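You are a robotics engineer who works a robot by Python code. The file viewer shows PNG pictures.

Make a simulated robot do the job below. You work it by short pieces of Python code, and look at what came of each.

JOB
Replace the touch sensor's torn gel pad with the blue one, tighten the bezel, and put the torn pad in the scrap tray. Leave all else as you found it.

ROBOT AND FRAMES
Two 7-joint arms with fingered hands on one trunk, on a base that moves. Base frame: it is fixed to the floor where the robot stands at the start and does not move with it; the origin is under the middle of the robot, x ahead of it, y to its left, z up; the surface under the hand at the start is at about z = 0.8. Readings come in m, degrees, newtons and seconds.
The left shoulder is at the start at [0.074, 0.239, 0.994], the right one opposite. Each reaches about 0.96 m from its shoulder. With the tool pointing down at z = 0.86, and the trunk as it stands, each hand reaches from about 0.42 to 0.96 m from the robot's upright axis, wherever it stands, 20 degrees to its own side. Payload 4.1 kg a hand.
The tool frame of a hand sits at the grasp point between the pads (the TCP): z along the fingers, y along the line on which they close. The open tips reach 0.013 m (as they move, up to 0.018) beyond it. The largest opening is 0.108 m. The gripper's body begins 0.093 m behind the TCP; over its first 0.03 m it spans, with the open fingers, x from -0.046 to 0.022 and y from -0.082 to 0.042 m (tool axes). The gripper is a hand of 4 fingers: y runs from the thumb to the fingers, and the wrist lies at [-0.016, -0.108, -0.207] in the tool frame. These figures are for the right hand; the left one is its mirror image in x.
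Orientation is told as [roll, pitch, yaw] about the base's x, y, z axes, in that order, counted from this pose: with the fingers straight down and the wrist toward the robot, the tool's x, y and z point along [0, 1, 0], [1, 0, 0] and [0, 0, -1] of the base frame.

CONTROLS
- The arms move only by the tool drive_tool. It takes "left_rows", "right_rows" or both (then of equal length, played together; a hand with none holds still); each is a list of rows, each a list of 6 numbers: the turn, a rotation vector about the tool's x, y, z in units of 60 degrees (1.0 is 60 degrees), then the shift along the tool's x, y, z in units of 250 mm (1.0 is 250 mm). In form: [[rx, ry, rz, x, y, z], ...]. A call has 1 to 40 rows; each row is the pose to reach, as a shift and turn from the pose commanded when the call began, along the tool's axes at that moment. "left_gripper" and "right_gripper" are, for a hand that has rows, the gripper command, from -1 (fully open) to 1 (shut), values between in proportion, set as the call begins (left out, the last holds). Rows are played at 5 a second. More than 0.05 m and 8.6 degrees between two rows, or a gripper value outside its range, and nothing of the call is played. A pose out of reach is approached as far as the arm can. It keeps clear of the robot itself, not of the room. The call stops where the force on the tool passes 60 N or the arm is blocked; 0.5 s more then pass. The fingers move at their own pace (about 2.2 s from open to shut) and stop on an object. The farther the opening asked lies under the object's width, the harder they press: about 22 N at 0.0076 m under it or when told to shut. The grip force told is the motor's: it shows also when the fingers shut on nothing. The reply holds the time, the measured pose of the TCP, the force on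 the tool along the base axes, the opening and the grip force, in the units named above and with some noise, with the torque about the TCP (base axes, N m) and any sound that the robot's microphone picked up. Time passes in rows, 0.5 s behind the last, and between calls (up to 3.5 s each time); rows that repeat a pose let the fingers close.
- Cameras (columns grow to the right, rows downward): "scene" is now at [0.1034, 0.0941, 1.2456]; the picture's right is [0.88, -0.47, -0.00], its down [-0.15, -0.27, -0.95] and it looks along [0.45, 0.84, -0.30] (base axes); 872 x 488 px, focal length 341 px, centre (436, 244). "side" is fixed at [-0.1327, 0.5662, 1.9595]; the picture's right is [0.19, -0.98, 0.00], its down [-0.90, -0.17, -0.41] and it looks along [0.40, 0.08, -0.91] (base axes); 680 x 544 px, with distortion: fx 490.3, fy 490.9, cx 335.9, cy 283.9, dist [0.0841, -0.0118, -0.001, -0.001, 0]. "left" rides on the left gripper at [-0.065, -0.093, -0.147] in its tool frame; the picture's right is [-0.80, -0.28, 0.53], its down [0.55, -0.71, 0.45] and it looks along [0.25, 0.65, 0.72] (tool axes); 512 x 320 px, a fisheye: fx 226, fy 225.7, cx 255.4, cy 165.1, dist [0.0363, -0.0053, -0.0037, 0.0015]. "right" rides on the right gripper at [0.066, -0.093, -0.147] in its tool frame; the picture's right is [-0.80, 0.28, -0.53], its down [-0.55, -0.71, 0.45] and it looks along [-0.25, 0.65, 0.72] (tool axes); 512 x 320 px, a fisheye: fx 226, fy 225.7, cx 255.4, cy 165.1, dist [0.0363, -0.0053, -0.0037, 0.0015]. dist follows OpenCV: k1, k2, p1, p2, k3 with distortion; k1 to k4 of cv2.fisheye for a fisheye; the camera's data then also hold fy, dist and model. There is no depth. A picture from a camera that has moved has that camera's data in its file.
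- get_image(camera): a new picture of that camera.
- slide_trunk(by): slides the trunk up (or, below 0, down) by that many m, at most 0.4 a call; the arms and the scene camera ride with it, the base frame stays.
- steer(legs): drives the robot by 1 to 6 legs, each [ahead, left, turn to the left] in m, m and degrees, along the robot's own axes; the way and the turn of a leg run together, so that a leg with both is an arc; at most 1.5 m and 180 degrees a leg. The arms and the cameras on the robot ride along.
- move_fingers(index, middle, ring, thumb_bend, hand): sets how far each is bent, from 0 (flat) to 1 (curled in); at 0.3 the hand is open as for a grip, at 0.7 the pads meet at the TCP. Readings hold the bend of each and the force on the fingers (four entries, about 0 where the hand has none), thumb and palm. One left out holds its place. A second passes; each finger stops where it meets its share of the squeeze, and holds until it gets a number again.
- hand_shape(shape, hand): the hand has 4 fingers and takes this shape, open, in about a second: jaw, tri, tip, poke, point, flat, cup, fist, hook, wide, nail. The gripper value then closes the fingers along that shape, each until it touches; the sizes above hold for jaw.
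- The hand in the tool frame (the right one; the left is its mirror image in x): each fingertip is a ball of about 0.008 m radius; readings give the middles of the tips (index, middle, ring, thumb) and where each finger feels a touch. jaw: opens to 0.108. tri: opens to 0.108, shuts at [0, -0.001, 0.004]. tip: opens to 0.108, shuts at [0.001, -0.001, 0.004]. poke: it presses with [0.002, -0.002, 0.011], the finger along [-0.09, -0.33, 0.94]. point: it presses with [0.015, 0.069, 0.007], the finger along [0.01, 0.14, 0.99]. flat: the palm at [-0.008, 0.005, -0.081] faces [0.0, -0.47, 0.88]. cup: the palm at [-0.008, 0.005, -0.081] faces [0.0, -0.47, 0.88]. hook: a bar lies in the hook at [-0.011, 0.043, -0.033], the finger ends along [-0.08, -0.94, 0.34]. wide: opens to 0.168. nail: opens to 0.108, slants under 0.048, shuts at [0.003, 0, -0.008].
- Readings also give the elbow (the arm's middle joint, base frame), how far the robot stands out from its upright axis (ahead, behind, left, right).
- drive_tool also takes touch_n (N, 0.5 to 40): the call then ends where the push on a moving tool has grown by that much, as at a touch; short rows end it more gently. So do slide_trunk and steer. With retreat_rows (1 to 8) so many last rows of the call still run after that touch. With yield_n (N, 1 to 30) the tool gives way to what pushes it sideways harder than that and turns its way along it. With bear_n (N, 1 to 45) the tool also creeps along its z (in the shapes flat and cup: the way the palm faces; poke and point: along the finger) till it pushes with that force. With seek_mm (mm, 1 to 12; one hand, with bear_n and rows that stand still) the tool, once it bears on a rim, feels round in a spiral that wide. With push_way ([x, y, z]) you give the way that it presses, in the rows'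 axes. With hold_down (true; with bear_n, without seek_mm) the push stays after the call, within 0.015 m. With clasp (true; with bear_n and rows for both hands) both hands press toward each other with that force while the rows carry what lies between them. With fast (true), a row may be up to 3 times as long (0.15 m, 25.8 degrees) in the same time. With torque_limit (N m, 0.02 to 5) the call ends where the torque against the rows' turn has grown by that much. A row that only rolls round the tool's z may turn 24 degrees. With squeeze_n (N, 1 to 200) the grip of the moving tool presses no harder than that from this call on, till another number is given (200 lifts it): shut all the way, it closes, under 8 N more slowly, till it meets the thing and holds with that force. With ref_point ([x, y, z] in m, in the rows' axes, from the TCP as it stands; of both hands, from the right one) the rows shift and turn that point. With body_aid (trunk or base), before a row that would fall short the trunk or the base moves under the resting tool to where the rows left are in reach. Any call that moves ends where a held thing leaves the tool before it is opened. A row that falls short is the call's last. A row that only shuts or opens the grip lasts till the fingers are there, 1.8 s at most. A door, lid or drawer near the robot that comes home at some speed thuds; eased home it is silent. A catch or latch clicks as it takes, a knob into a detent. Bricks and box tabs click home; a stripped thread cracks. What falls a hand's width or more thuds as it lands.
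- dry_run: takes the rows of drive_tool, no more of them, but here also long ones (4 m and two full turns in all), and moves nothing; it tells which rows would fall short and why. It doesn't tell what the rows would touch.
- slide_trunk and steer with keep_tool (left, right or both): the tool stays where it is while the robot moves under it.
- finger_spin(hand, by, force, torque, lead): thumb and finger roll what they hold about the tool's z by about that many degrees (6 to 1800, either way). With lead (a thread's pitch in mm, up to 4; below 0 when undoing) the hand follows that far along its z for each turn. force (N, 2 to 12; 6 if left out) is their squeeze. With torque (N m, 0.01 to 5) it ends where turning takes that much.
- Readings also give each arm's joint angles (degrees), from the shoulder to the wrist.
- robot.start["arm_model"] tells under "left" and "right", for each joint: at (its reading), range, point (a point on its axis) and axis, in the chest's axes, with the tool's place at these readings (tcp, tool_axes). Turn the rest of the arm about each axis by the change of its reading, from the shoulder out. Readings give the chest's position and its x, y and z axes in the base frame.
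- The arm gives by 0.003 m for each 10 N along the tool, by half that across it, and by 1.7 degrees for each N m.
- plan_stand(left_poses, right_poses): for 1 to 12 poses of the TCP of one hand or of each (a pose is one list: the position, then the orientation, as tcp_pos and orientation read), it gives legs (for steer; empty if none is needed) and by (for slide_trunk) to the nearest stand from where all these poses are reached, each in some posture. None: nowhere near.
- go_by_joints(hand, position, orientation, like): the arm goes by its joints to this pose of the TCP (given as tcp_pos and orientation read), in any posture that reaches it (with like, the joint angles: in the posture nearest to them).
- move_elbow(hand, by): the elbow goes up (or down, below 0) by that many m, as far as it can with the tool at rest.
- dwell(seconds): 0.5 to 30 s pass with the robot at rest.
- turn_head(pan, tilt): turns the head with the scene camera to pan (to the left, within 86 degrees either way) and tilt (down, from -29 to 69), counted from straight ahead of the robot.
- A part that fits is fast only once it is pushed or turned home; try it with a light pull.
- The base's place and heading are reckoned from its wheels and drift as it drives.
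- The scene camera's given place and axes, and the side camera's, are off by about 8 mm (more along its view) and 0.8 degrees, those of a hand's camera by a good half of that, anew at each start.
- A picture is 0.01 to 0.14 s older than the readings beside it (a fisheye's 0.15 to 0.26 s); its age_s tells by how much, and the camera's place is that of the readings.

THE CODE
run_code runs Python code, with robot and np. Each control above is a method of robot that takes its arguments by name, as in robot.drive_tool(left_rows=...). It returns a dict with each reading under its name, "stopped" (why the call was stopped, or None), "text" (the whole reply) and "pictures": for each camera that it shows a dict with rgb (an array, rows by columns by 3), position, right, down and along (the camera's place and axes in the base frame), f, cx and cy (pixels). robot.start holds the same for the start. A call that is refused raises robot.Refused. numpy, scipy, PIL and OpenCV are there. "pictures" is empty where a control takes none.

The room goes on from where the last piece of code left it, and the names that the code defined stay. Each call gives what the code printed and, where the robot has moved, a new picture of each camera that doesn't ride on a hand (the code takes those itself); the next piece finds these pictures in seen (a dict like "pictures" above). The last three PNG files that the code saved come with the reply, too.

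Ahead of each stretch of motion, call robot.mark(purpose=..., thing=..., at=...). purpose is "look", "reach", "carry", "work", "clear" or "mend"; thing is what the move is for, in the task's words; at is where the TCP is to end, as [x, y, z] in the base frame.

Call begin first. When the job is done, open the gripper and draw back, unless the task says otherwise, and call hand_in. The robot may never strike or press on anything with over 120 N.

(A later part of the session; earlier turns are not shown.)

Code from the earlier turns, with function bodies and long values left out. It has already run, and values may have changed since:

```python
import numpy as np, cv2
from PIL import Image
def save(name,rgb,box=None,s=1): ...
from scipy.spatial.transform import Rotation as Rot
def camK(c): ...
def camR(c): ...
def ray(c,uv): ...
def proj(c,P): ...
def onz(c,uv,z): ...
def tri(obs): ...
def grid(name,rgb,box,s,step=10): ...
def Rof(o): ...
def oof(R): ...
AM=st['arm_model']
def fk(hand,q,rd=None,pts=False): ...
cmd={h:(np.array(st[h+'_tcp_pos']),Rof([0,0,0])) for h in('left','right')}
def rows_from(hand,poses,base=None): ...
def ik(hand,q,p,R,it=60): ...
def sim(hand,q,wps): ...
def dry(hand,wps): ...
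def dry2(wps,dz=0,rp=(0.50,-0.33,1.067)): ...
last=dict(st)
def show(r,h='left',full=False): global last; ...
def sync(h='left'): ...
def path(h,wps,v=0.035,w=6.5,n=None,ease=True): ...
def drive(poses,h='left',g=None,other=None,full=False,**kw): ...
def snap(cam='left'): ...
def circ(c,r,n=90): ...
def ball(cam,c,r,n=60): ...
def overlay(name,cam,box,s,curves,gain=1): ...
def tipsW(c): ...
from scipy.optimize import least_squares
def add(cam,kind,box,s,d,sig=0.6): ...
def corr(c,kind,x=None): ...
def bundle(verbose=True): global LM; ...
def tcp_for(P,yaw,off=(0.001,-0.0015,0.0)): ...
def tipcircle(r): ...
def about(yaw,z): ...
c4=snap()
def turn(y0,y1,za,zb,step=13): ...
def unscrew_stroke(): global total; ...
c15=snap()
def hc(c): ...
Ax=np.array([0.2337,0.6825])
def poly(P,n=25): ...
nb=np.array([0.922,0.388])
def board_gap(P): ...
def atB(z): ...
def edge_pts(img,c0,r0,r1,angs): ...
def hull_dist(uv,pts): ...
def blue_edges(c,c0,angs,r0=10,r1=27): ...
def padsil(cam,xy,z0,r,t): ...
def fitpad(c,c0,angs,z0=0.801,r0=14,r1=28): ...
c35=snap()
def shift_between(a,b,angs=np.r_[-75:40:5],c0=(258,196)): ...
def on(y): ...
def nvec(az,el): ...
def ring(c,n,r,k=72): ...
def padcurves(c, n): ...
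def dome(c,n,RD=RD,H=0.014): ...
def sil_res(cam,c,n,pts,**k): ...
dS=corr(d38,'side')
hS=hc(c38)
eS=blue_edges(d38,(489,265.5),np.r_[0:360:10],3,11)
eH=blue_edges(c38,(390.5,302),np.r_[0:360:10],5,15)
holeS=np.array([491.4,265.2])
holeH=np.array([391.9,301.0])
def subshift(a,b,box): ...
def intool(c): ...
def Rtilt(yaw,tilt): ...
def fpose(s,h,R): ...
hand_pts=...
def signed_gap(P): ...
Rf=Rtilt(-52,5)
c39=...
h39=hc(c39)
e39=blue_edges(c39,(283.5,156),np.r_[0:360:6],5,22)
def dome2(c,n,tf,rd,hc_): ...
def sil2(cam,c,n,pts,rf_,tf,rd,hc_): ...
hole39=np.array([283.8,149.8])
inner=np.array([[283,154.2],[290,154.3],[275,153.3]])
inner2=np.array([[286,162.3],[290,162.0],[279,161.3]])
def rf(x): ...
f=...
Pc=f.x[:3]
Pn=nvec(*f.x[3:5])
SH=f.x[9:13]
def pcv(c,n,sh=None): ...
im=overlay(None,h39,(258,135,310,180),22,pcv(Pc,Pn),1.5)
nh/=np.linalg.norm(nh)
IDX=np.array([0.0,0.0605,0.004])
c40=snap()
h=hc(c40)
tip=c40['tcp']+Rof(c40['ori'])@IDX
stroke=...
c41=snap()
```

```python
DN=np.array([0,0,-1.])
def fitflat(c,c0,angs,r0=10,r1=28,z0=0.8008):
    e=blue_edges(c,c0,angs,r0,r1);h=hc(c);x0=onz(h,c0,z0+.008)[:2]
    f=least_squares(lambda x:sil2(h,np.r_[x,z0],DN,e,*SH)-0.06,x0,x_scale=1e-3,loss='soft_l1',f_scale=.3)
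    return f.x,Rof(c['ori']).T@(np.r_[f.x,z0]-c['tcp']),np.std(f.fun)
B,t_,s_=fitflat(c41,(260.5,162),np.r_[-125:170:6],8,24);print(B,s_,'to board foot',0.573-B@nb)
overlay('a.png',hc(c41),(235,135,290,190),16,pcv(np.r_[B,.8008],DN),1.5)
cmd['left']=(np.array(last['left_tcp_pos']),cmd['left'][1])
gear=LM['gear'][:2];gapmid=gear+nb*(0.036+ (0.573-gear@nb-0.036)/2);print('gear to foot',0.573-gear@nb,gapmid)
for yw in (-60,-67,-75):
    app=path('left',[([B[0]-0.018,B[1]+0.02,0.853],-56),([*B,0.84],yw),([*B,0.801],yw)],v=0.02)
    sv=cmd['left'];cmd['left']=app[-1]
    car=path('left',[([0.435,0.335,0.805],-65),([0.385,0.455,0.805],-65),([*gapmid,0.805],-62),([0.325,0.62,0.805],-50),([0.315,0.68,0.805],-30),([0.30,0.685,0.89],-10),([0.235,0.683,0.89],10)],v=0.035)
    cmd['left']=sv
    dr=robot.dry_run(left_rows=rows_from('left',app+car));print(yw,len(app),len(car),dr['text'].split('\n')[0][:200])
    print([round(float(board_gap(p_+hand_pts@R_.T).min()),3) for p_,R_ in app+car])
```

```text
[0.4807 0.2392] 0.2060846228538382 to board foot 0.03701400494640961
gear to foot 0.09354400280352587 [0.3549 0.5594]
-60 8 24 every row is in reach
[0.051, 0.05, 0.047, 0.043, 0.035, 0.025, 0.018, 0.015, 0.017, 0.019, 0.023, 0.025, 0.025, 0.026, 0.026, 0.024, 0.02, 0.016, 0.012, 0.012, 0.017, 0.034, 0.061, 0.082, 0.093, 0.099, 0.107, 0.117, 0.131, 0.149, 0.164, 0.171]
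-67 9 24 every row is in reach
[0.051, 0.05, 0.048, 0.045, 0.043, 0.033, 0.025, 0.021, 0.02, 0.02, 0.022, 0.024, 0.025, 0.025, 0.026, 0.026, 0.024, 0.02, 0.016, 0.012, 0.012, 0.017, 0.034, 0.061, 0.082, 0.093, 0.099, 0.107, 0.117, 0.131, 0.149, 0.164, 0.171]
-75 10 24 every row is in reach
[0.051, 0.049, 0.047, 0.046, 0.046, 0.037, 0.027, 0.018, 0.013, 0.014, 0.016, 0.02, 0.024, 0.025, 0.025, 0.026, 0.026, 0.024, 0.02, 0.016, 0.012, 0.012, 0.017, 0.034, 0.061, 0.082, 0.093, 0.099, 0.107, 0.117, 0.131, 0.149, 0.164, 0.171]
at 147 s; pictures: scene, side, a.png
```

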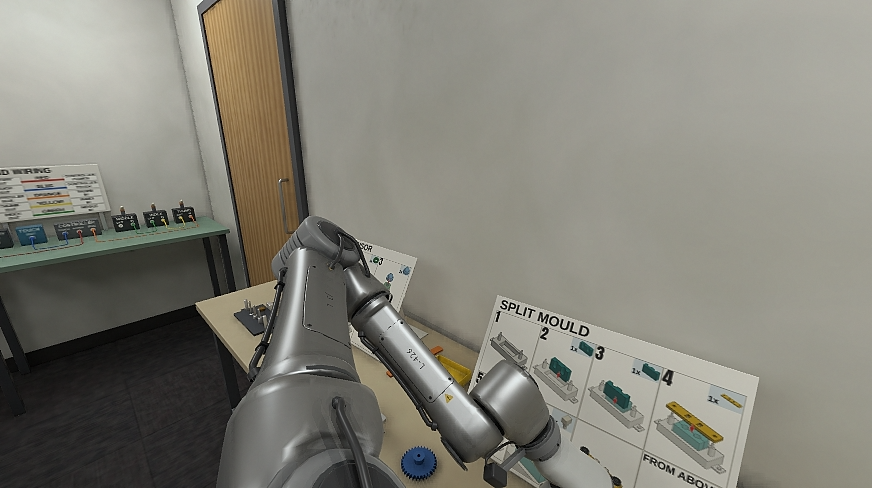

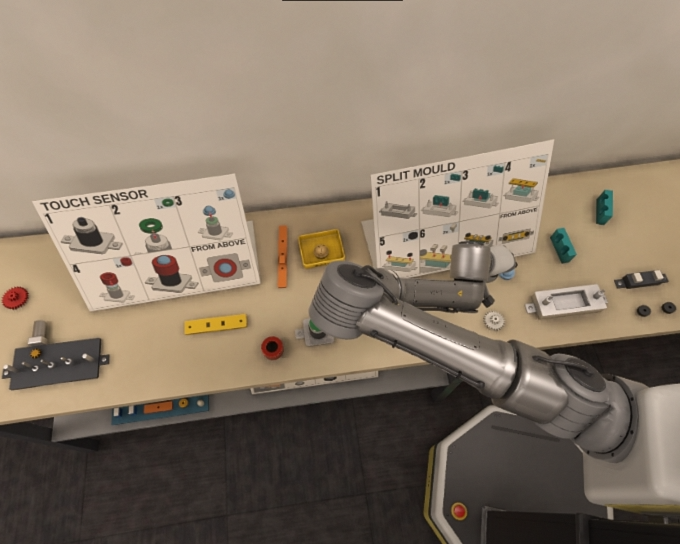

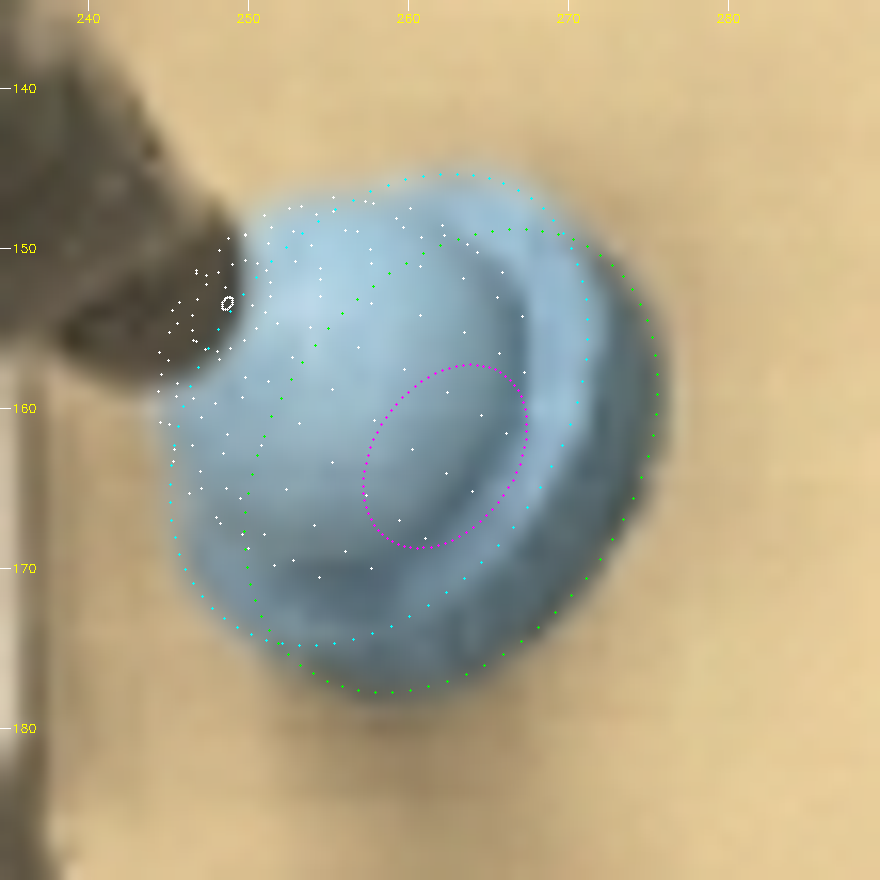

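```python
YN=-67
OFFN=np.array([0.0005,-0.0012,0])
g1=tcp_for([*B,0.824],YN,OFFN)
robot.mark(purpose='mend',thing='blue gel pad',at=[g1[0],g1[1],0.801])
r=drive(path('left',[([g1[0]-0.016,g1[1]+0.018,0.85],[2,-0.6,-60]),(g1+[0,0,0.014],YN),(g1,YN)],v=0.014,w=4),g=0.1)
c42=snap()
w_,t_,s_=fitflat(c42,(272,207),np.r_[-100:60:6],14,28);print(w_,t_,s_,cmd['left'][0])
overlay('a.png',hc(c42),(225,145,325,255),10,pcv(np.r_[w_,.8008],DN)+[ball(hc(c42),t,.007) for t in tipsW(c42)[[0,3]]],1.5)
```

```text
t 149.4 stopped: None
   tcp_pos [0.4817, 0.2369, 0.8222]
   orientation [0.3, 0.1, -66.9]
   wrist_force [0.9, -0.3, 0.2]
   wrist_torque [-0.01, 0.03, 0.02]
   gripper_width 0.0457
   gripper_force 0.1
   finger forces [0.0, 0.0, 0.0, 0.1, 0.0, 0.1]
   fingertips [[-0.0011, 0.0296, -0.007], [0.0101, -0.0037, -0.0534], [0.0266, -0.0075, -0.0625], [0.0022, -0.0301, -0.0082]]
   elbow [0.2658, 0.5746, 1.2128]
   joint angles [77.9, 83.5, -107.6, 134.8, 64.6, -20.6, 9.0]
  * left joints allow a turn about the tool's z of [0.0, -60.0]
[0.4795 0.2388] [-0.0014 -0.0026  0.0214] 0.20524515632048404 [0.4807 0.2379 0.824 ]
at 149 s; pictures: scene, side, a.png
```

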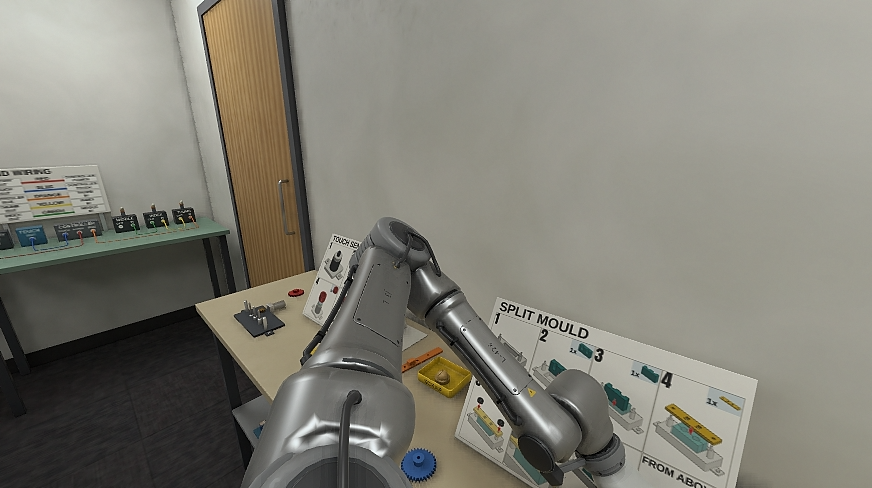

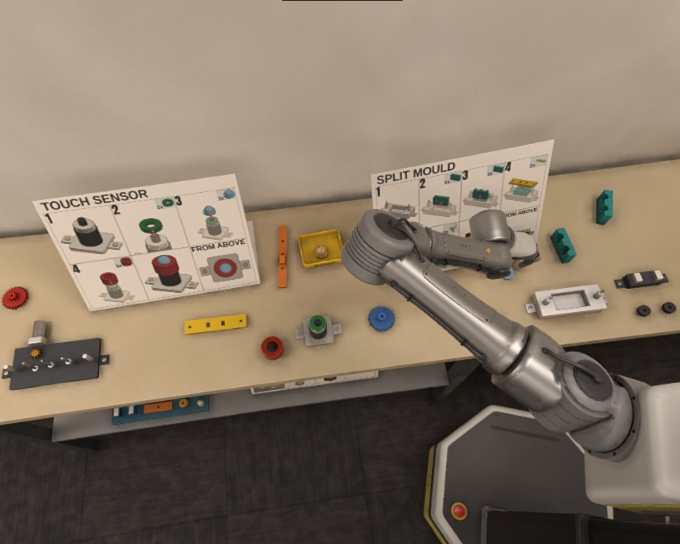

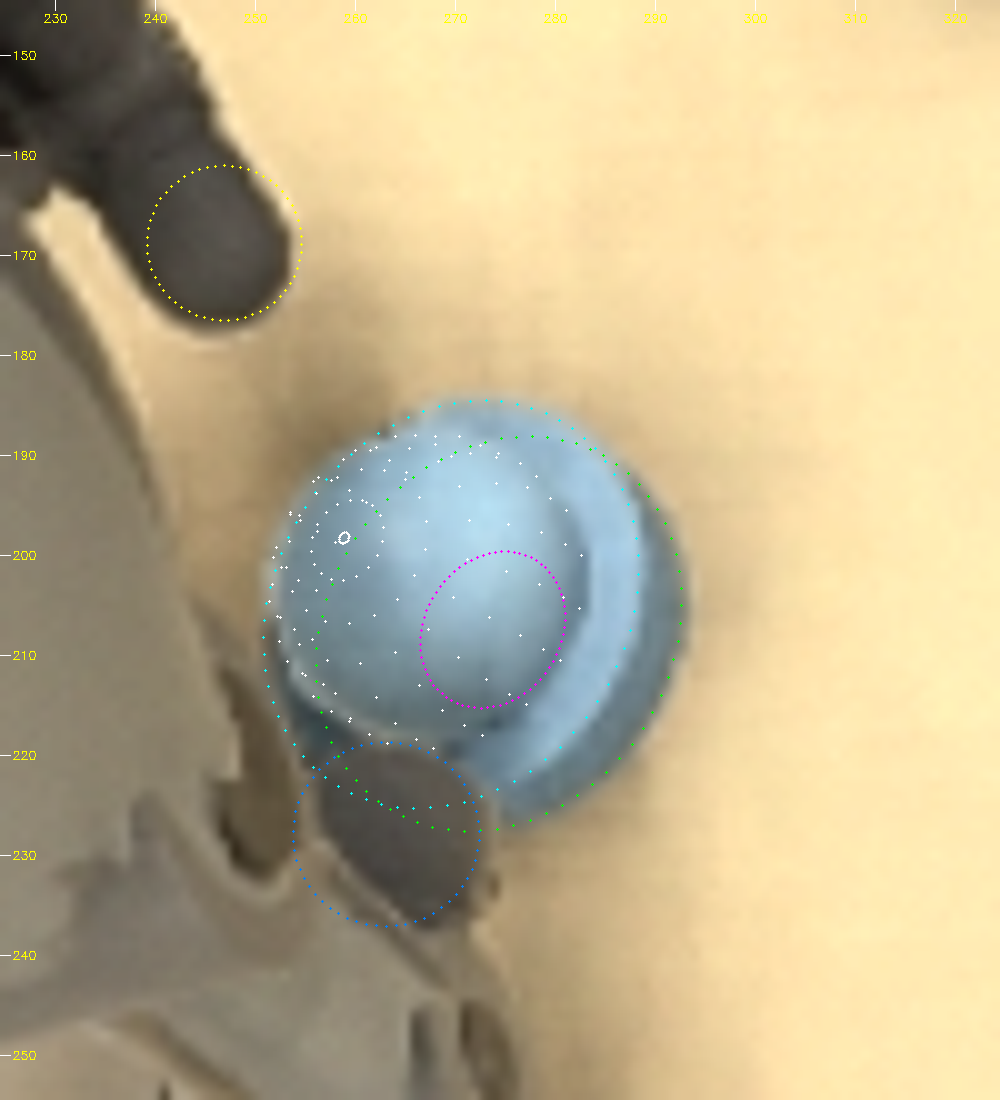

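```python
RX=Rot.from_rotvec([np.radians(-0.6),0,0]).as_matrix();Rn=Rof([0,0,YN])@RX
cmd['left']=(np.array(last['left_tcp_pos']),Rof([0.25,0.1,-66.9]))
pN=cmd['left'][0][:2]+(Rof([0,0,YN])@(t_-np.array([0.0003,-0.0008,0])))[:2]
r=drive([(np.array([*pN,z]),Rn) for z in (0.819,0.815,0.811,0.8075,0.805,0.803,0.8015,0.800,0.7988)],touch_n=2)
c43=snap()
w_,t_,s_=fitflat(c43,(258,196),np.r_[-80:50:5],14,28);print(w_,t_,s_,cmd['left'][0])
overlay('a.png',hc(c43),(215,145,315,255),10,pcv(np.r_[w_,.8008],DN)[:2]+[ball(hc(c43),t,.007) for t in tipsW(c43)[[0,3]]],1.5)
```

```text
t 152.0 stopped: stopped in row 9 (left hand): the force on the tool changed by as much as was asked; the commanded pose now lies on the row's line, as far along as the tool got
   tcp_pos [0.4771, 0.2386, 0.8014]
   orientation [0.0, -0.7, -66.9]
   wrist_force [-0.1, 0.5, 0.7]
   wrist_torque [0.01, 0.0, 0.04]
   gripper_width 0.0482
   gripper_force 0.1
   finger forces [0.0, 0.0, 0.0, 0.0, 0.2, 0.1]
   fingertips [[0.0003, 0.0324, -0.0085], [0.0103, -0.0038, -0.0512], [0.0269, -0.0074, -0.06], [0.0017, -0.0331, -0.0096]]
   elbow [0.2667, 0.5729, 1.1945]
   joint angles [73.3, 82.5, -106.7, 133.1, 60.2, -18.5, 10.3]
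  * left joints allow a turn about the tool's z of [0.0, -140.0]
  * stopped in row 9 (left hand) the force on the tool changed by as much as was asked; the commanded pose now lies on the row's line, as far along as the tool got
[0.4784 0.2386] [0.0012 0.0006 0.0006] 0.3392549187853133 [0.4771 0.2386 0.8014]
at 152 s; pictures: scene, side, a.png
```

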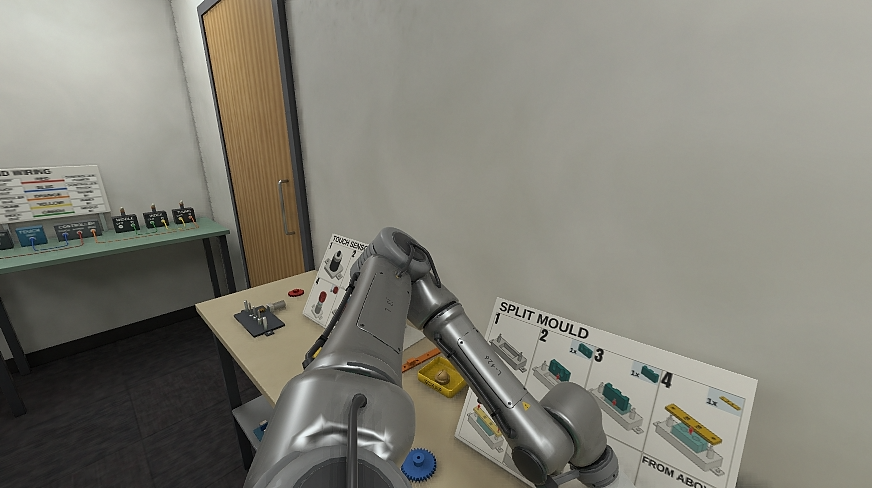

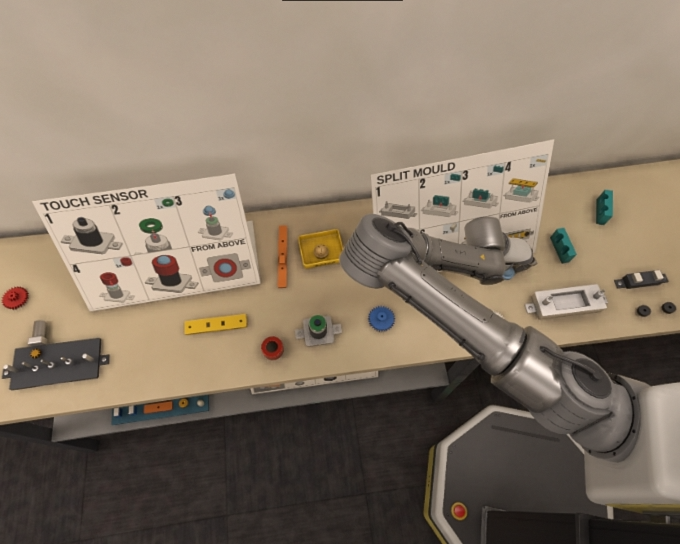

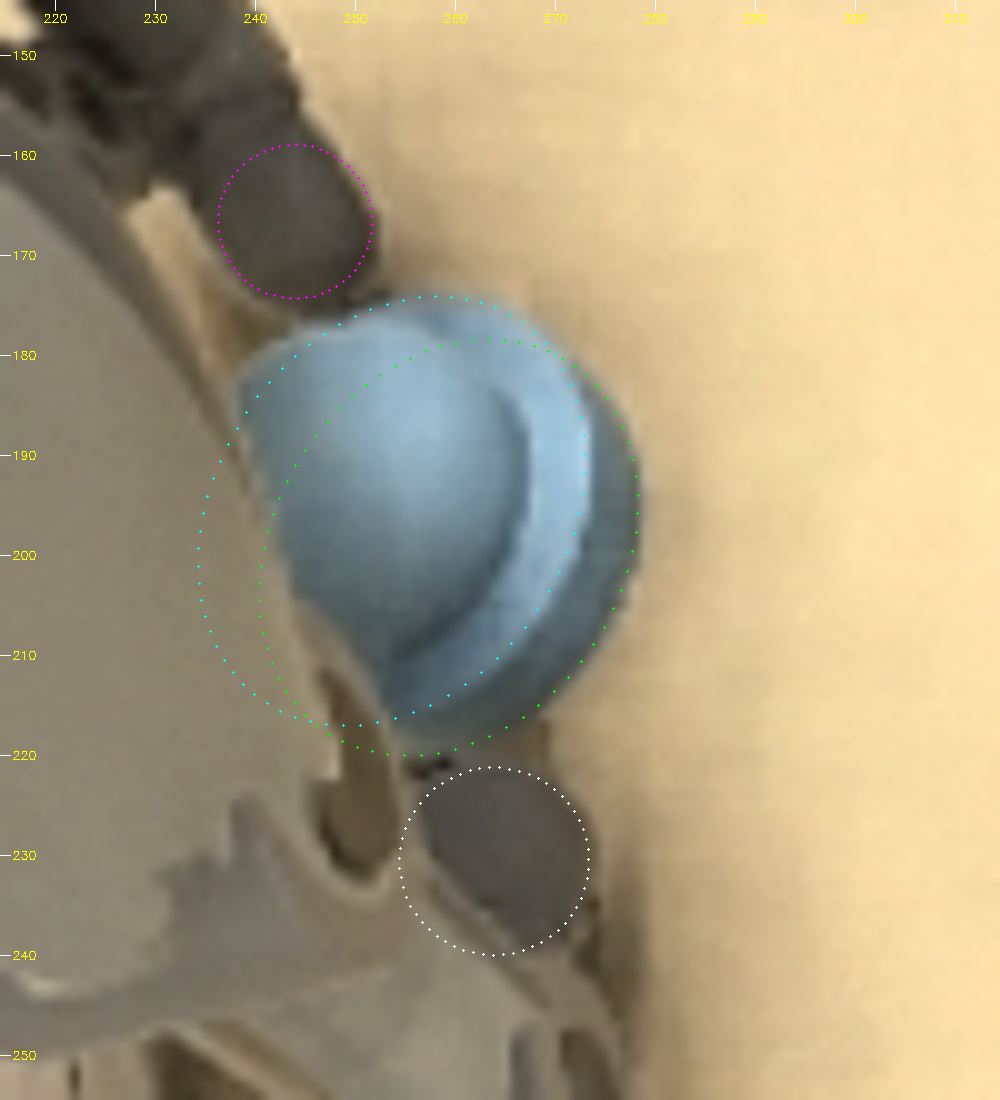

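```python
cmd['left']=(cmd['left'][0],Rn)
r=drive([cmd['left']]*4,bear_n=5)
r=drive([cmd['left']]*8,g=1,squeeze_n=5,bear_n=5)
c44=snap()
p=np.array(last['left_tcp_pos']);cmd['left']=(p-[0,0,0.0013],Rn)
def on(y): return oof(Rof([0,0,y])@RX)
robot.mark(purpose='carry',thing='blue gel pad',at=[0.235,0.683,0.866])
ZC=0.8055
Lp=[(p+[0,0,0.001],Rn),(np.array([p[0],p[1],0.804]),Rn)]
sv=cmd['left'];cmd['left']=Lp[-1];Lp+=path('left',[([0.466,0.262,ZC],on(-67)),([0.425,0.345,ZC],on(-66))],v=0.016);cmd['left']=sv
r=drive(Lp)
c45=snap();print(shift_between(c44,c45))
Image.fromarray(np.hstack([overlay(None,hc(c),(228,155,292,240),7.5,[],1.5) for c in (c35,c44,c45)])).save('a.png')
```

```text
t 153.2 stopped: None
   tcp_pos [0.4769, 0.2381, 0.8014]
   orientation [0.1, -0.7, -66.9]
   wrist_force [0.3, 0.7, 6.6]
   wrist_torque [0.07, 0.04, -0.05]
   gripper_width 0.0488
   gripper_force 0.0
   finger forces [2.2, 0.1, 0.0, 0.1, 4.3, 0.0]
   fingertips [[0.0003, 0.031, -0.0074], [0.0103, -0.0038, -0.0512], [0.0269, -0.0074, -0.06], [0.0017, -0.0331, -0.0096]]
   elbow [0.2667, 0.5729, 1.1945]
   joint angles [73.3, 82.4, -106.7, 133.1, 60.2, -18.5, 10.2]
  * left_mean force [0.2, 0.74, 4.54]
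  * left_touch [[-0.0041, 0.0305, 0.0016], None, None, [-0.0026, -0.0295, 0.0013]]
  * right_mean force [-0.04, 0.09, 0.31]
  * left joints allow a turn about the tool's z of [0.0, -140.0]
t 155.3 stopped: None
   tcp_pos [0.4767, 0.2392, 0.8004]
   orientation [0.1, -0.7, -66.9]
   wrist_force [-0.1, 0.5, 6.3]
   wrist_torque [0.03, 0.04, -0.01]
   gripper_width 0.036
   gripper_force 5.1
   finger forces [5.6, 0.0, 0.1, 0.0, 8.7, 0.0]
   fingertips [[-0.002, 0.0235, -0.0087], [0.0091, -0.0035, -0.0593], [0.0272, -0.0059, -0.0682], [0.0006, -0.0261, -0.009]]
   elbow [0.2679, 0.5741, 1.1936]
   joint angles [73.1, 82.2, -106.6, 132.9, 60.1, -18.5, 10.3]
  * left_mean force [0.13, 0.11, 4.62]
  * left_touch [[-0.0017, 0.0185, -0.0048], None, None, [-0.0018, -0.0215, -0.0041]]
  * right_mean force [-0.23, 0.18, -0.11]
  * left joints allow a turn about the tool's z of [0.0, -140.0]
t 158.1 stopped: None
   tcp_pos [0.4248, 0.3442, 0.8033]
   orientation [-0.2, -0.9, -65.8]
   wrist_force [0.0, -0.4, -1.3]
   wrist_torque [0.01, 0.03, -0.01]
   gripper_width 0.0349
   gripper_force 4.8
   finger forces [3.6, 0.0, 0.0, 0.0, 3.3, 0.0]
   fingertips [[-0.002, 0.0235, -0.0087], [0.0093, -0.0031, -0.0626], [0.0265, -0.0059, -0.0701], [0.0006, -0.0261, -0.009]]
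   elbow [0.18, 0.5964, 1.2401]
   joint angles [80.2, 97.4, -115.5, 134.5, 97.4, -16.4, -32.0]
  * left_touch [[-0.0007, 0.0187, -0.0079], None, None, [-0.0002, -0.0213, -0.0079]]
  * left joints allow a turn about the tool's z of [0.0, 0.0]
[-0.3 -0.1 -0.  -0.1  0.   0.   0.   0.1  0.2  0.6  0.7  0.5  0.7  0.7
  0.9  0.9  1.1  1.1  1.   0.9  0.9  1.2  1.4]
at 158 s; pictures: scene, side, a.png
```

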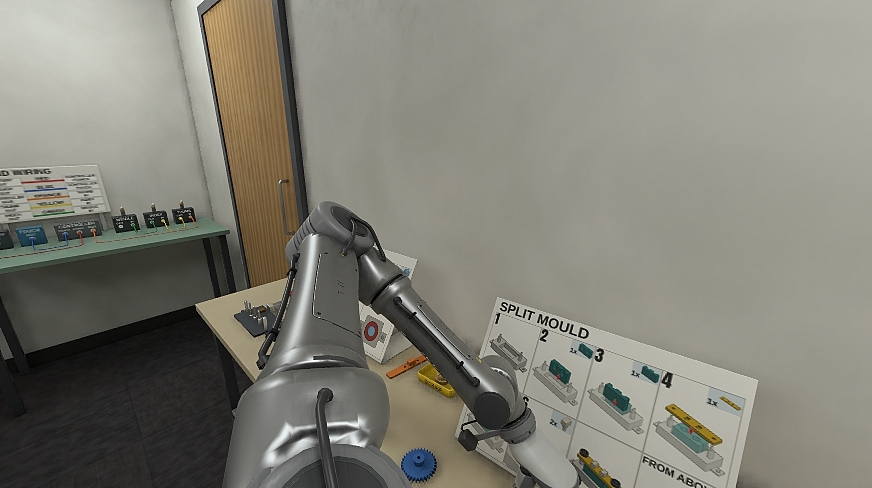

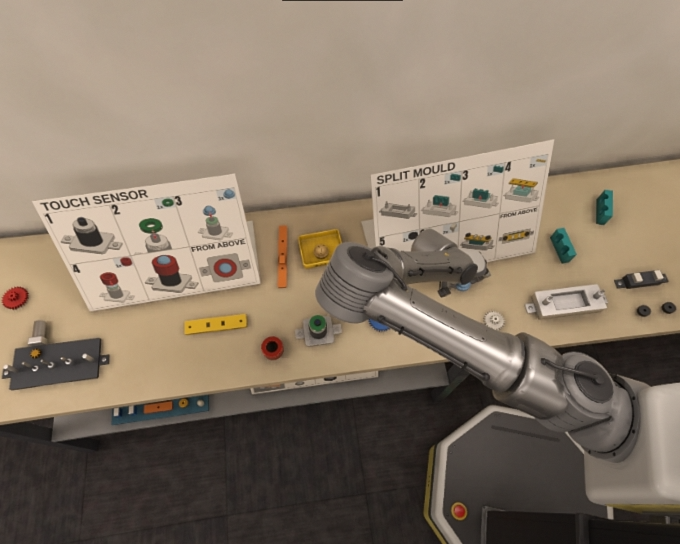

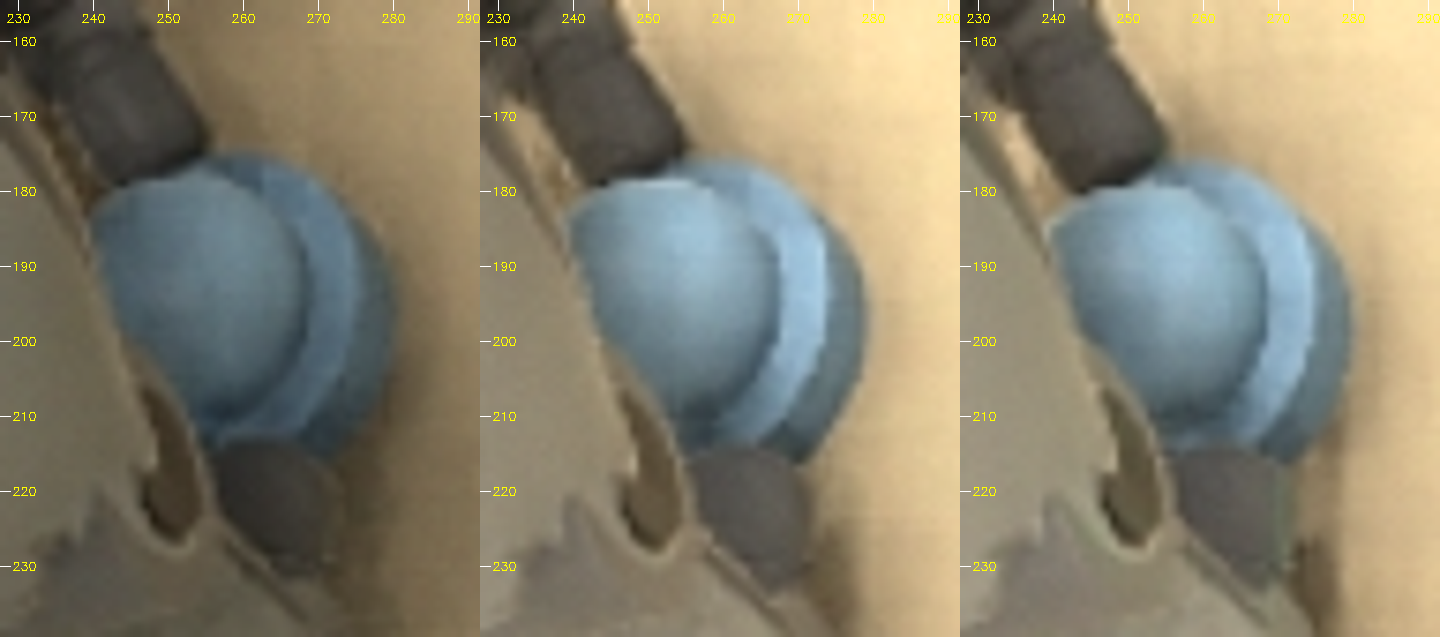

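```python
cmd['left']=(np.array([0.4249,0.3445,0.8036]),Rof([-0.15,-0.8,-65.9]))
ZC=0.807
Lp=path('left',[([0.388,0.45,ZC],on(-65)),([0.3665,0.527,ZC],on(-64)),([0.3415,0.587,ZC],on(-62)),([0.325,0.635,ZC],on(-55))],v=0.017)
dr=robot.dry_run(left_rows=rows_from('left',Lp));print(len(Lp),dr['text'].split('\n')[0])
print(min(np.linalg.norm(p_[:2]-gear)-0.036-0.019 for p_,_ in Lp),min(float(board_gap(p_+hand_pts[[0,1,2,3,4,11]]@R_.T).min()) for p_,R_ in Lp))
if 'every row' in dr['text']:
    r=drive(Lp)
    c46=snap();print(shift_between(c45,c46))
    Image.fromarray(np.hstack([overlay(None,hc(c),(228,155,292,240),7.5,[],1.5) for c in (c44,c45,c46)])).save('a.png')
    save('b.png',c46['rgb'],None,2.5)
```

```text
21 every row is in reach
0.008243212337361482 0.014414959616595979
t 163.0 stopped: None
   tcp_pos [0.3257, 0.6359, 0.8079]
   orientation [-0.1, -0.4, -55.3]
   wrist_force [0.6, -0.3, -0.5]
   wrist_torque [0.0, -0.03, 0.01]
   gripper_width 0.0309
   gripper_force 5.2
   finger forces [4.0, 0.0, 0.0, 0.0, 4.1, 0.1]
   fingertips [[-0.0025, 0.0209, -0.0066], [0.0093, -0.0031, -0.0626], [0.0265, -0.0059, -0.0701], [0.001, -0.0255, -0.0094]]
   elbow [0.079, 0.6059, 1.2613]
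   joint angles [65.9, 112.8, -109.4, 94.8, 162.3, -48.3, -106.3]
  * left_touch [[-0.0008, 0.017, -0.0066], None, None, [0.0051, -0.0214, -0.0019]]
  * left joints allow a turn about the tool's z of [130.0, -50.0]
[-1.4 -1.3 -1.1 -0.9 -0.6 -0.4 -0.2 -0.   0.2  0.3  0.4  0.6  0.5  0.7
  1.   1.5  1.6  2.1  2.3  2.4  2.4  2.6  2.7]
at 163 s; pictures: scene, side, a.png, b.png
```

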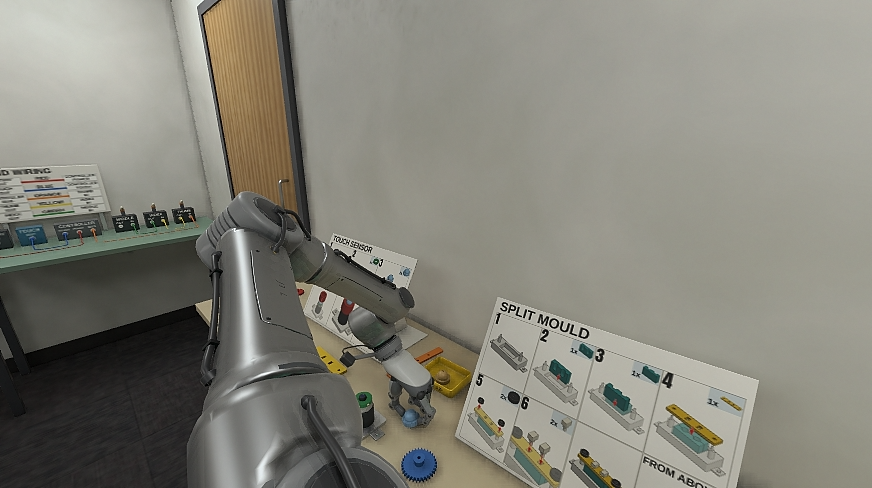

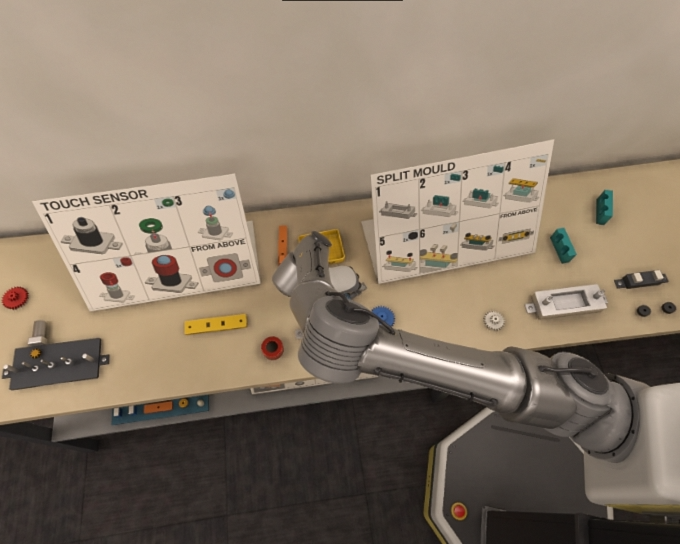

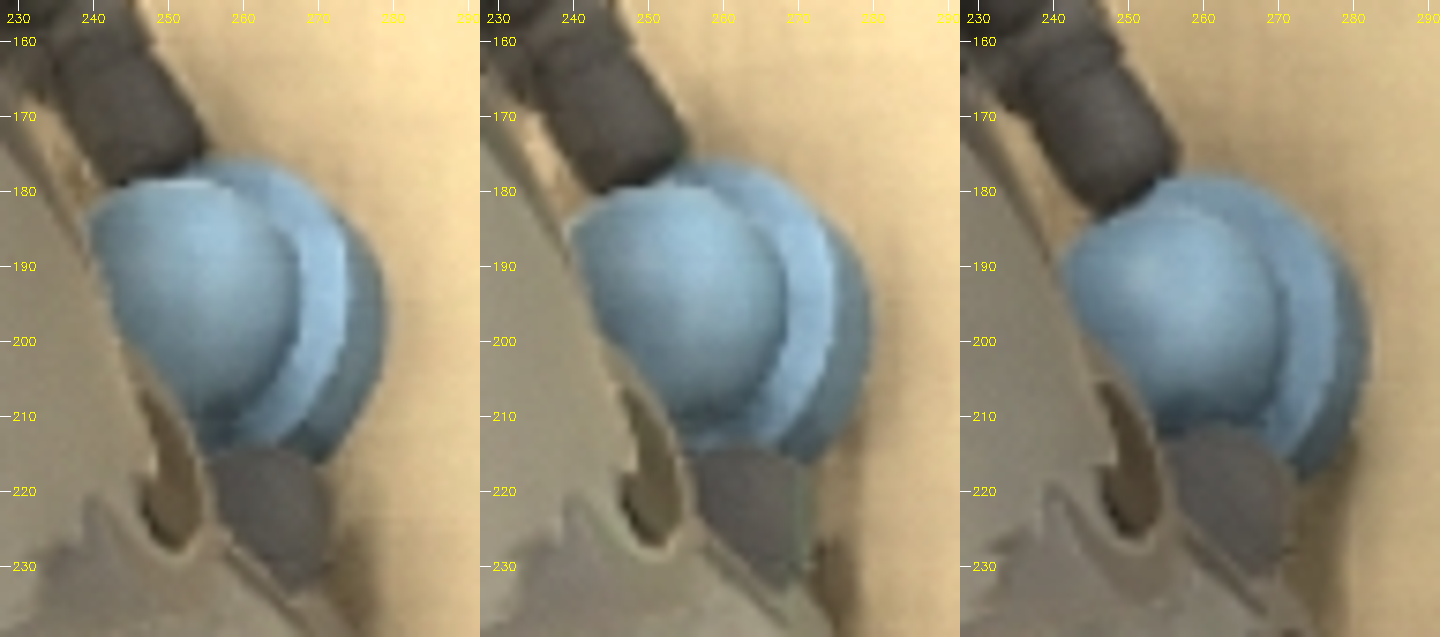

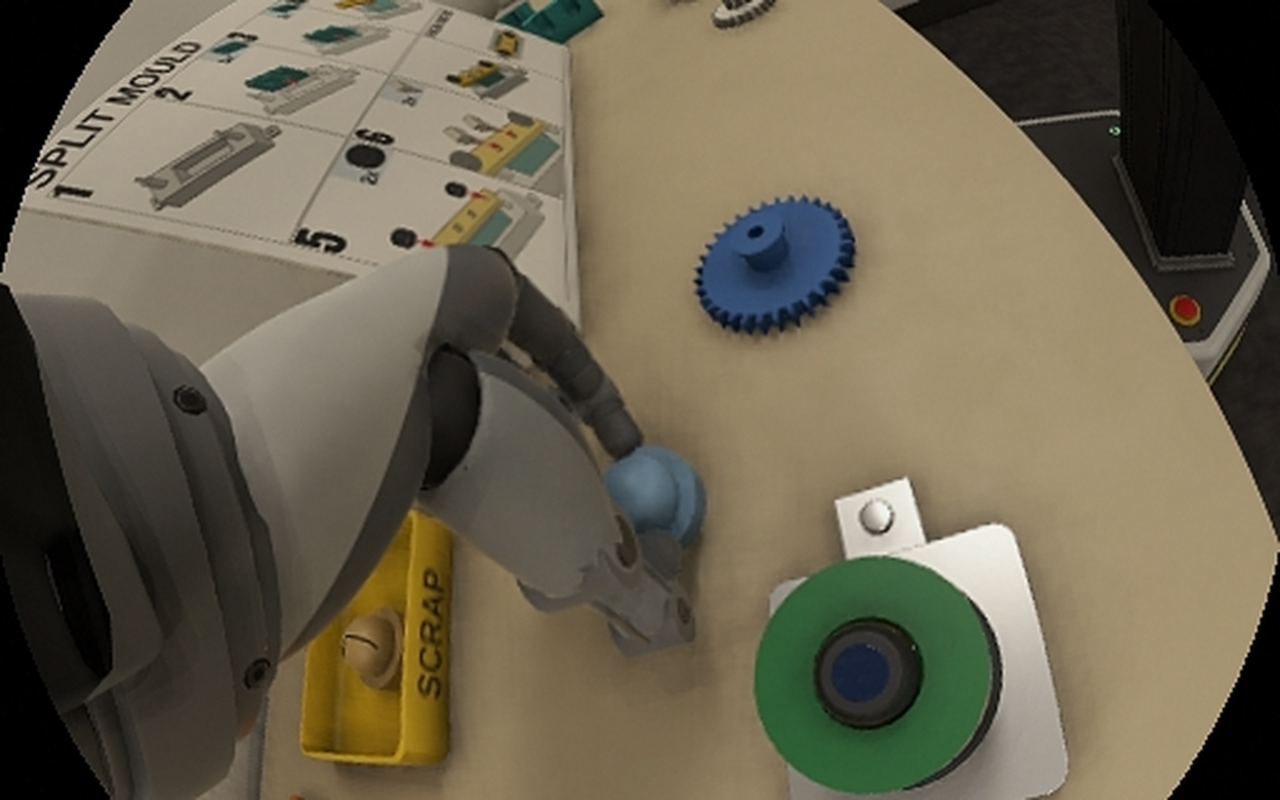

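```python
robot.mark(purpose='mend',thing='blue gel pad',at=[0.3257,0.636,0.804])
p=np.array(last['left_tcp_pos']);Rc=cmd['left'][1];cmd['left']=(p,Rc)
r=drive([(p-[0,0,0.002],Rc),(p-[0,0,0.0035],Rc)])
c47=snap()
r=drive([cmd['left']]*3,g=0.11)
c48=snap()
w_,t_,s_=fitflat(c48,(261,198),np.r_[-80:50:5],14,28);print(w_,t_,s_)
Image.fromarray(np.hstack([overlay(None,hc(c),(228,155,292,240),7.5,[],1.5) for c in (c46,c47,c48)])).save('a.png')
s48=snap('scene');grid('b.png',s48['rgb'],(330,340,480,488),7)
```

```text
t 163.8 stopped: None
   tcp_pos [0.326, 0.6353, 0.8077]
   orientation [0.0, -0.3, -55.0]
   wrist_force [0.3, 1.4, 4.6]
   wrist_torque [0.1, 0.08, -0.01]
   gripper_width 0.032
   gripper_force 5.1
   finger forces [4.6, 0.1, 0.1, 0.0, 8.4, 0.0]
   fingertips [[-0.0015, 0.023, -0.0064], [0.0093, -0.0031, -0.0626], [0.0265, -0.0059, -0.0701], [0.001, -0.0255, -0.0094]]
   elbow [0.0783, 0.604, 1.2605]
   joint angles [65.8, 112.6, -109.4, 94.8, 162.4, -47.7, -106.1]
  * left_touch [[-0.0013, 0.0173, -0.0064], None, None, [0.0027, -0.0213, -0.0017]]
  * left joints allow a turn about the tool's z of [130.0, -50.0]
t 166.4 stopped: None
   tcp_pos [0.3264, 0.635, 0.8076]
   orientation [-0.1, -0.4, -55.0]
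   wrist_force [-0.2, -0.1, 0.7]
   wrist_torque [0.05, -0.04, -0.02]
   gripper_width 0.0485
   gripper_force 0.0
   finger forces [0.1, 0.1, 0.0, 0.0, 0.1, 0.0]
   fingertips [[-0.0005, 0.0325, -0.008], [0.0087, -0.004, -0.05], [0.0268, -0.0082, -0.0602], [0.0017, -0.0316, -0.0089]]
   elbow [0.0783, 0.6021, 1.2615]
   joint angles [65.7, 112.6, -109.4, 94.8, 162.5, -47.8, -106.1]
  * left_mean force [0.06, 0.12, 0.68]
  * right_mean force [-0.12, 0.23, 0.05]
  * left joints allow a turn about the tool's z of [130.0, -50.0]
[0.3266 0.6379] [ 0.0019 -0.0023  0.0068] 0.2704816962454327
at 166 s; pictures: scene, side, a.png, b.png
```

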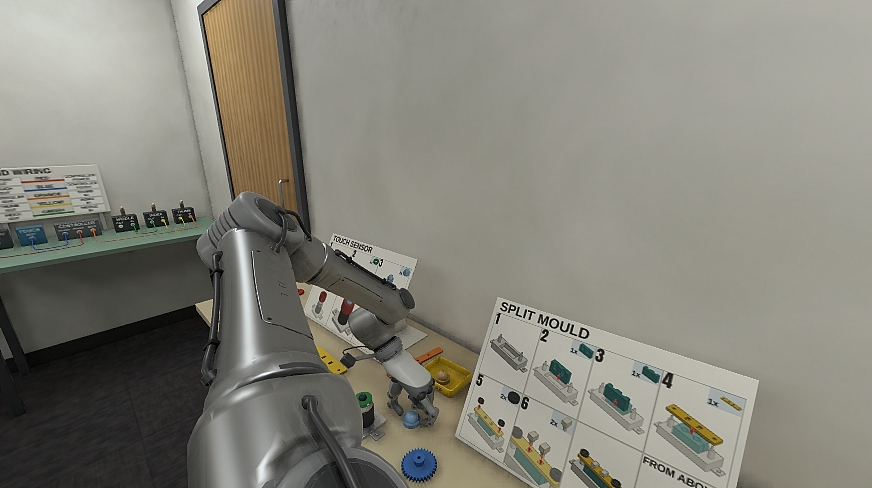

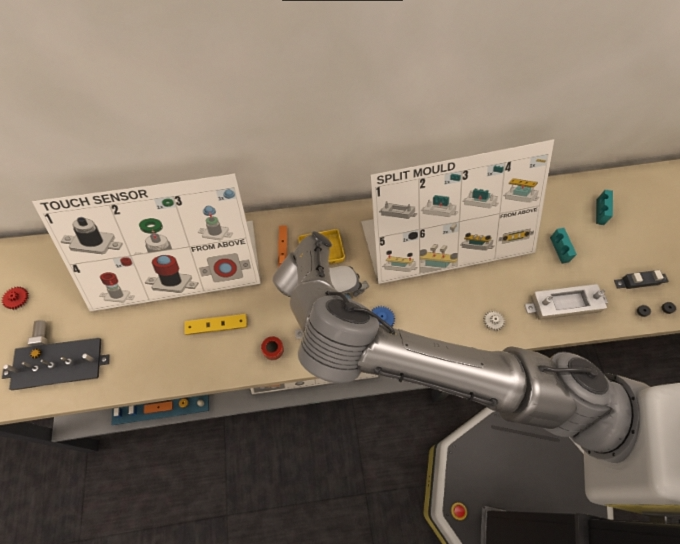

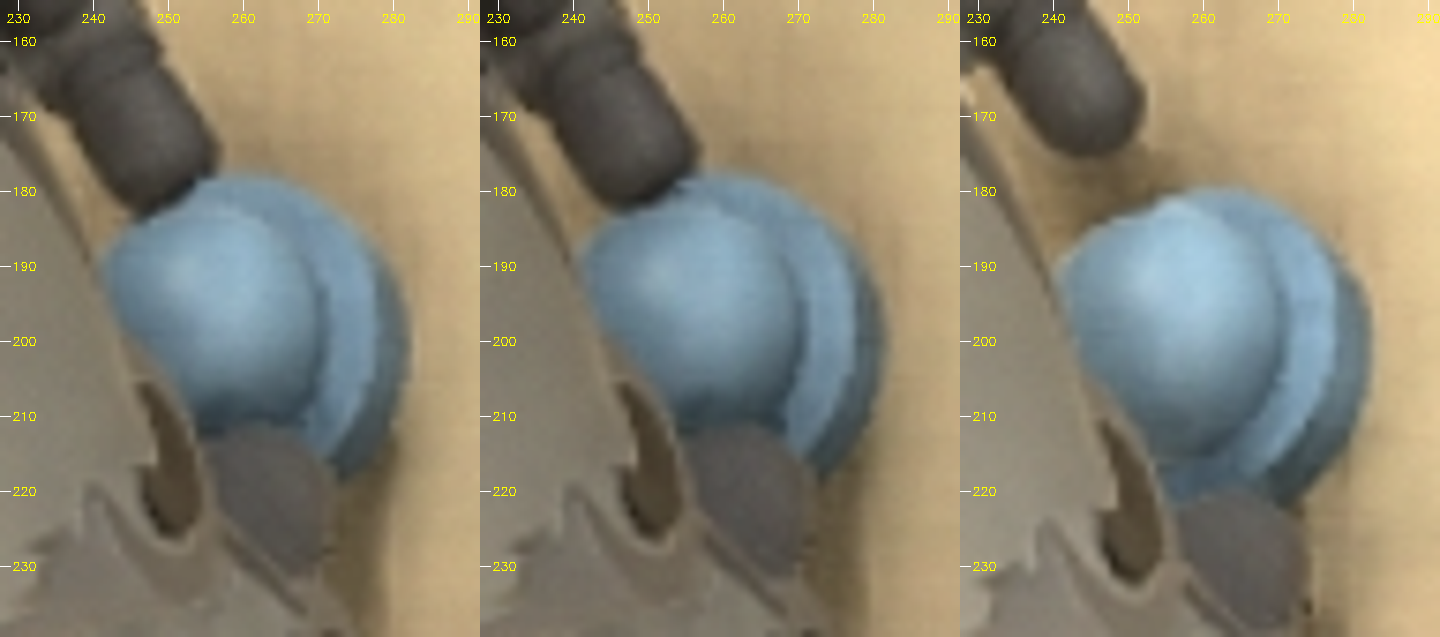

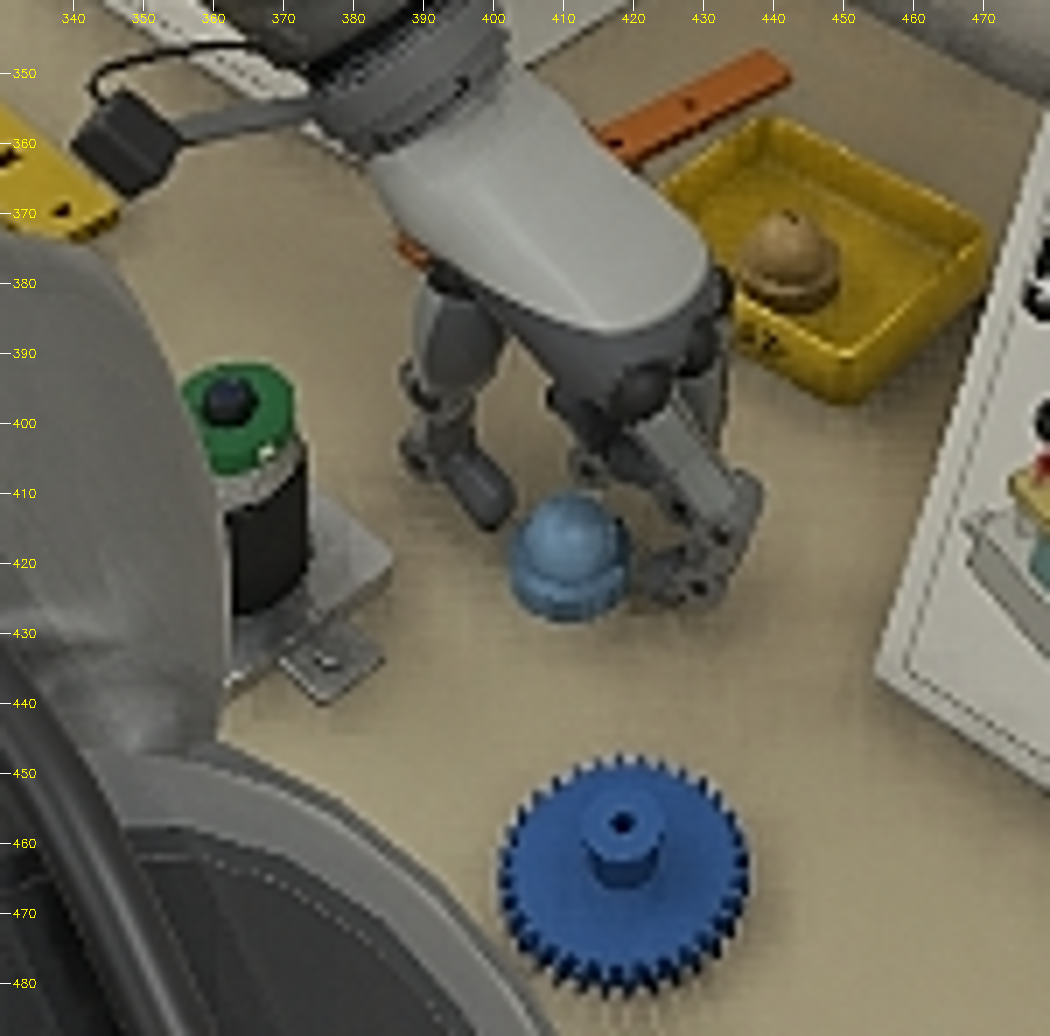

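```python
B=w_.copy()
overlay('a.png',hc(c48),(290,160,450,320),7,[circ([*Ax,.866],.0185),circ([*Ax,.801],.0475)],1.2)
overlay('b.png',hc(c15),(325,160,500,300),7,[circ([*Ax,.801],.0475)],1.0)
overlay('c.png',hc(c4),(255,160,335,280),9,[circ([*Ax,.801],.0475)],1.0)
# self-motion of the arm at this pose
q=np.array(last['left_joint angles']);tp,Rp_=fk('left',q);rg=np.array(AM['left']['range'])
prev=None
for k in range(90):
    t,Rt,P,Aa=fk('left',q,pts=True);J=np.vstack([np.cross(Aa,t-P).T,0.3*Aa.T]);nsp=np.linalg.svd(J)[2][-1]
    if prev is None:
        if fk('left',q+nsp,pts=True)[2][3,2]>P[3,2]: nsp=-nsp
    elif nsp@prev<0: nsp=-nsp
    prev=nsp;q,e=ik('left',q+4*nsp,tp,Rp_,10)
    if k%8==0: print(np.round(q),P[3]+[0,0,.14],round(e,4))
```

```text
[  69.  113. -112.   95.  162.  -48. -106.] [0.0796 0.6038 1.2514] 0.0001
[  92.  114. -134.   95.  158.  -48. -104.] [0.0724 0.6045 1.2465] 0.0001
[ 105.  116. -145.   95.  154.  -49. -101.] [0.0613 0.6053 1.2379] 0.0015
[ 105.  116. -145.   95.  154.  -49. -101.] [0.0613 0.6053 1.2379] 0.0015
[ 105.  116. -145.   95.  154.  -49. -101.] [0.0613 0.6053 1.2379] 0.0015
[ 105.  116. -145.   95.  154.  -49. -101.] [0.0613 0.6053 1.2379] 0.0015
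[ 105.  116. -145.   95.  154.  -49. -101.] [0.0613 0.6053 1.2379] 0.0015
[ 105.  116. -145.   95.  154.  -49. -101.] [0.0613 0.6053 1.2379] 0.0015
[ 105.  116. -145.   95.  154.  -49. -101.] [0.0613 0.6053 1.2379] 0.0015
[ 105.  116. -145.   95.  154.  -49. -101.] [0.0613 0.6053 1.2379] 0.0015
[ 105.  116. -145.   95.  154.  -49. -101.] [0.0613 0.6053 1.2379] 0.0015
[ 105.  116. -145.   95.  154.  -49. -101.] [0.0613 0.6053 1.2379] 0.0015
at 166 s; pictures: a.png, b.png, c.png
```

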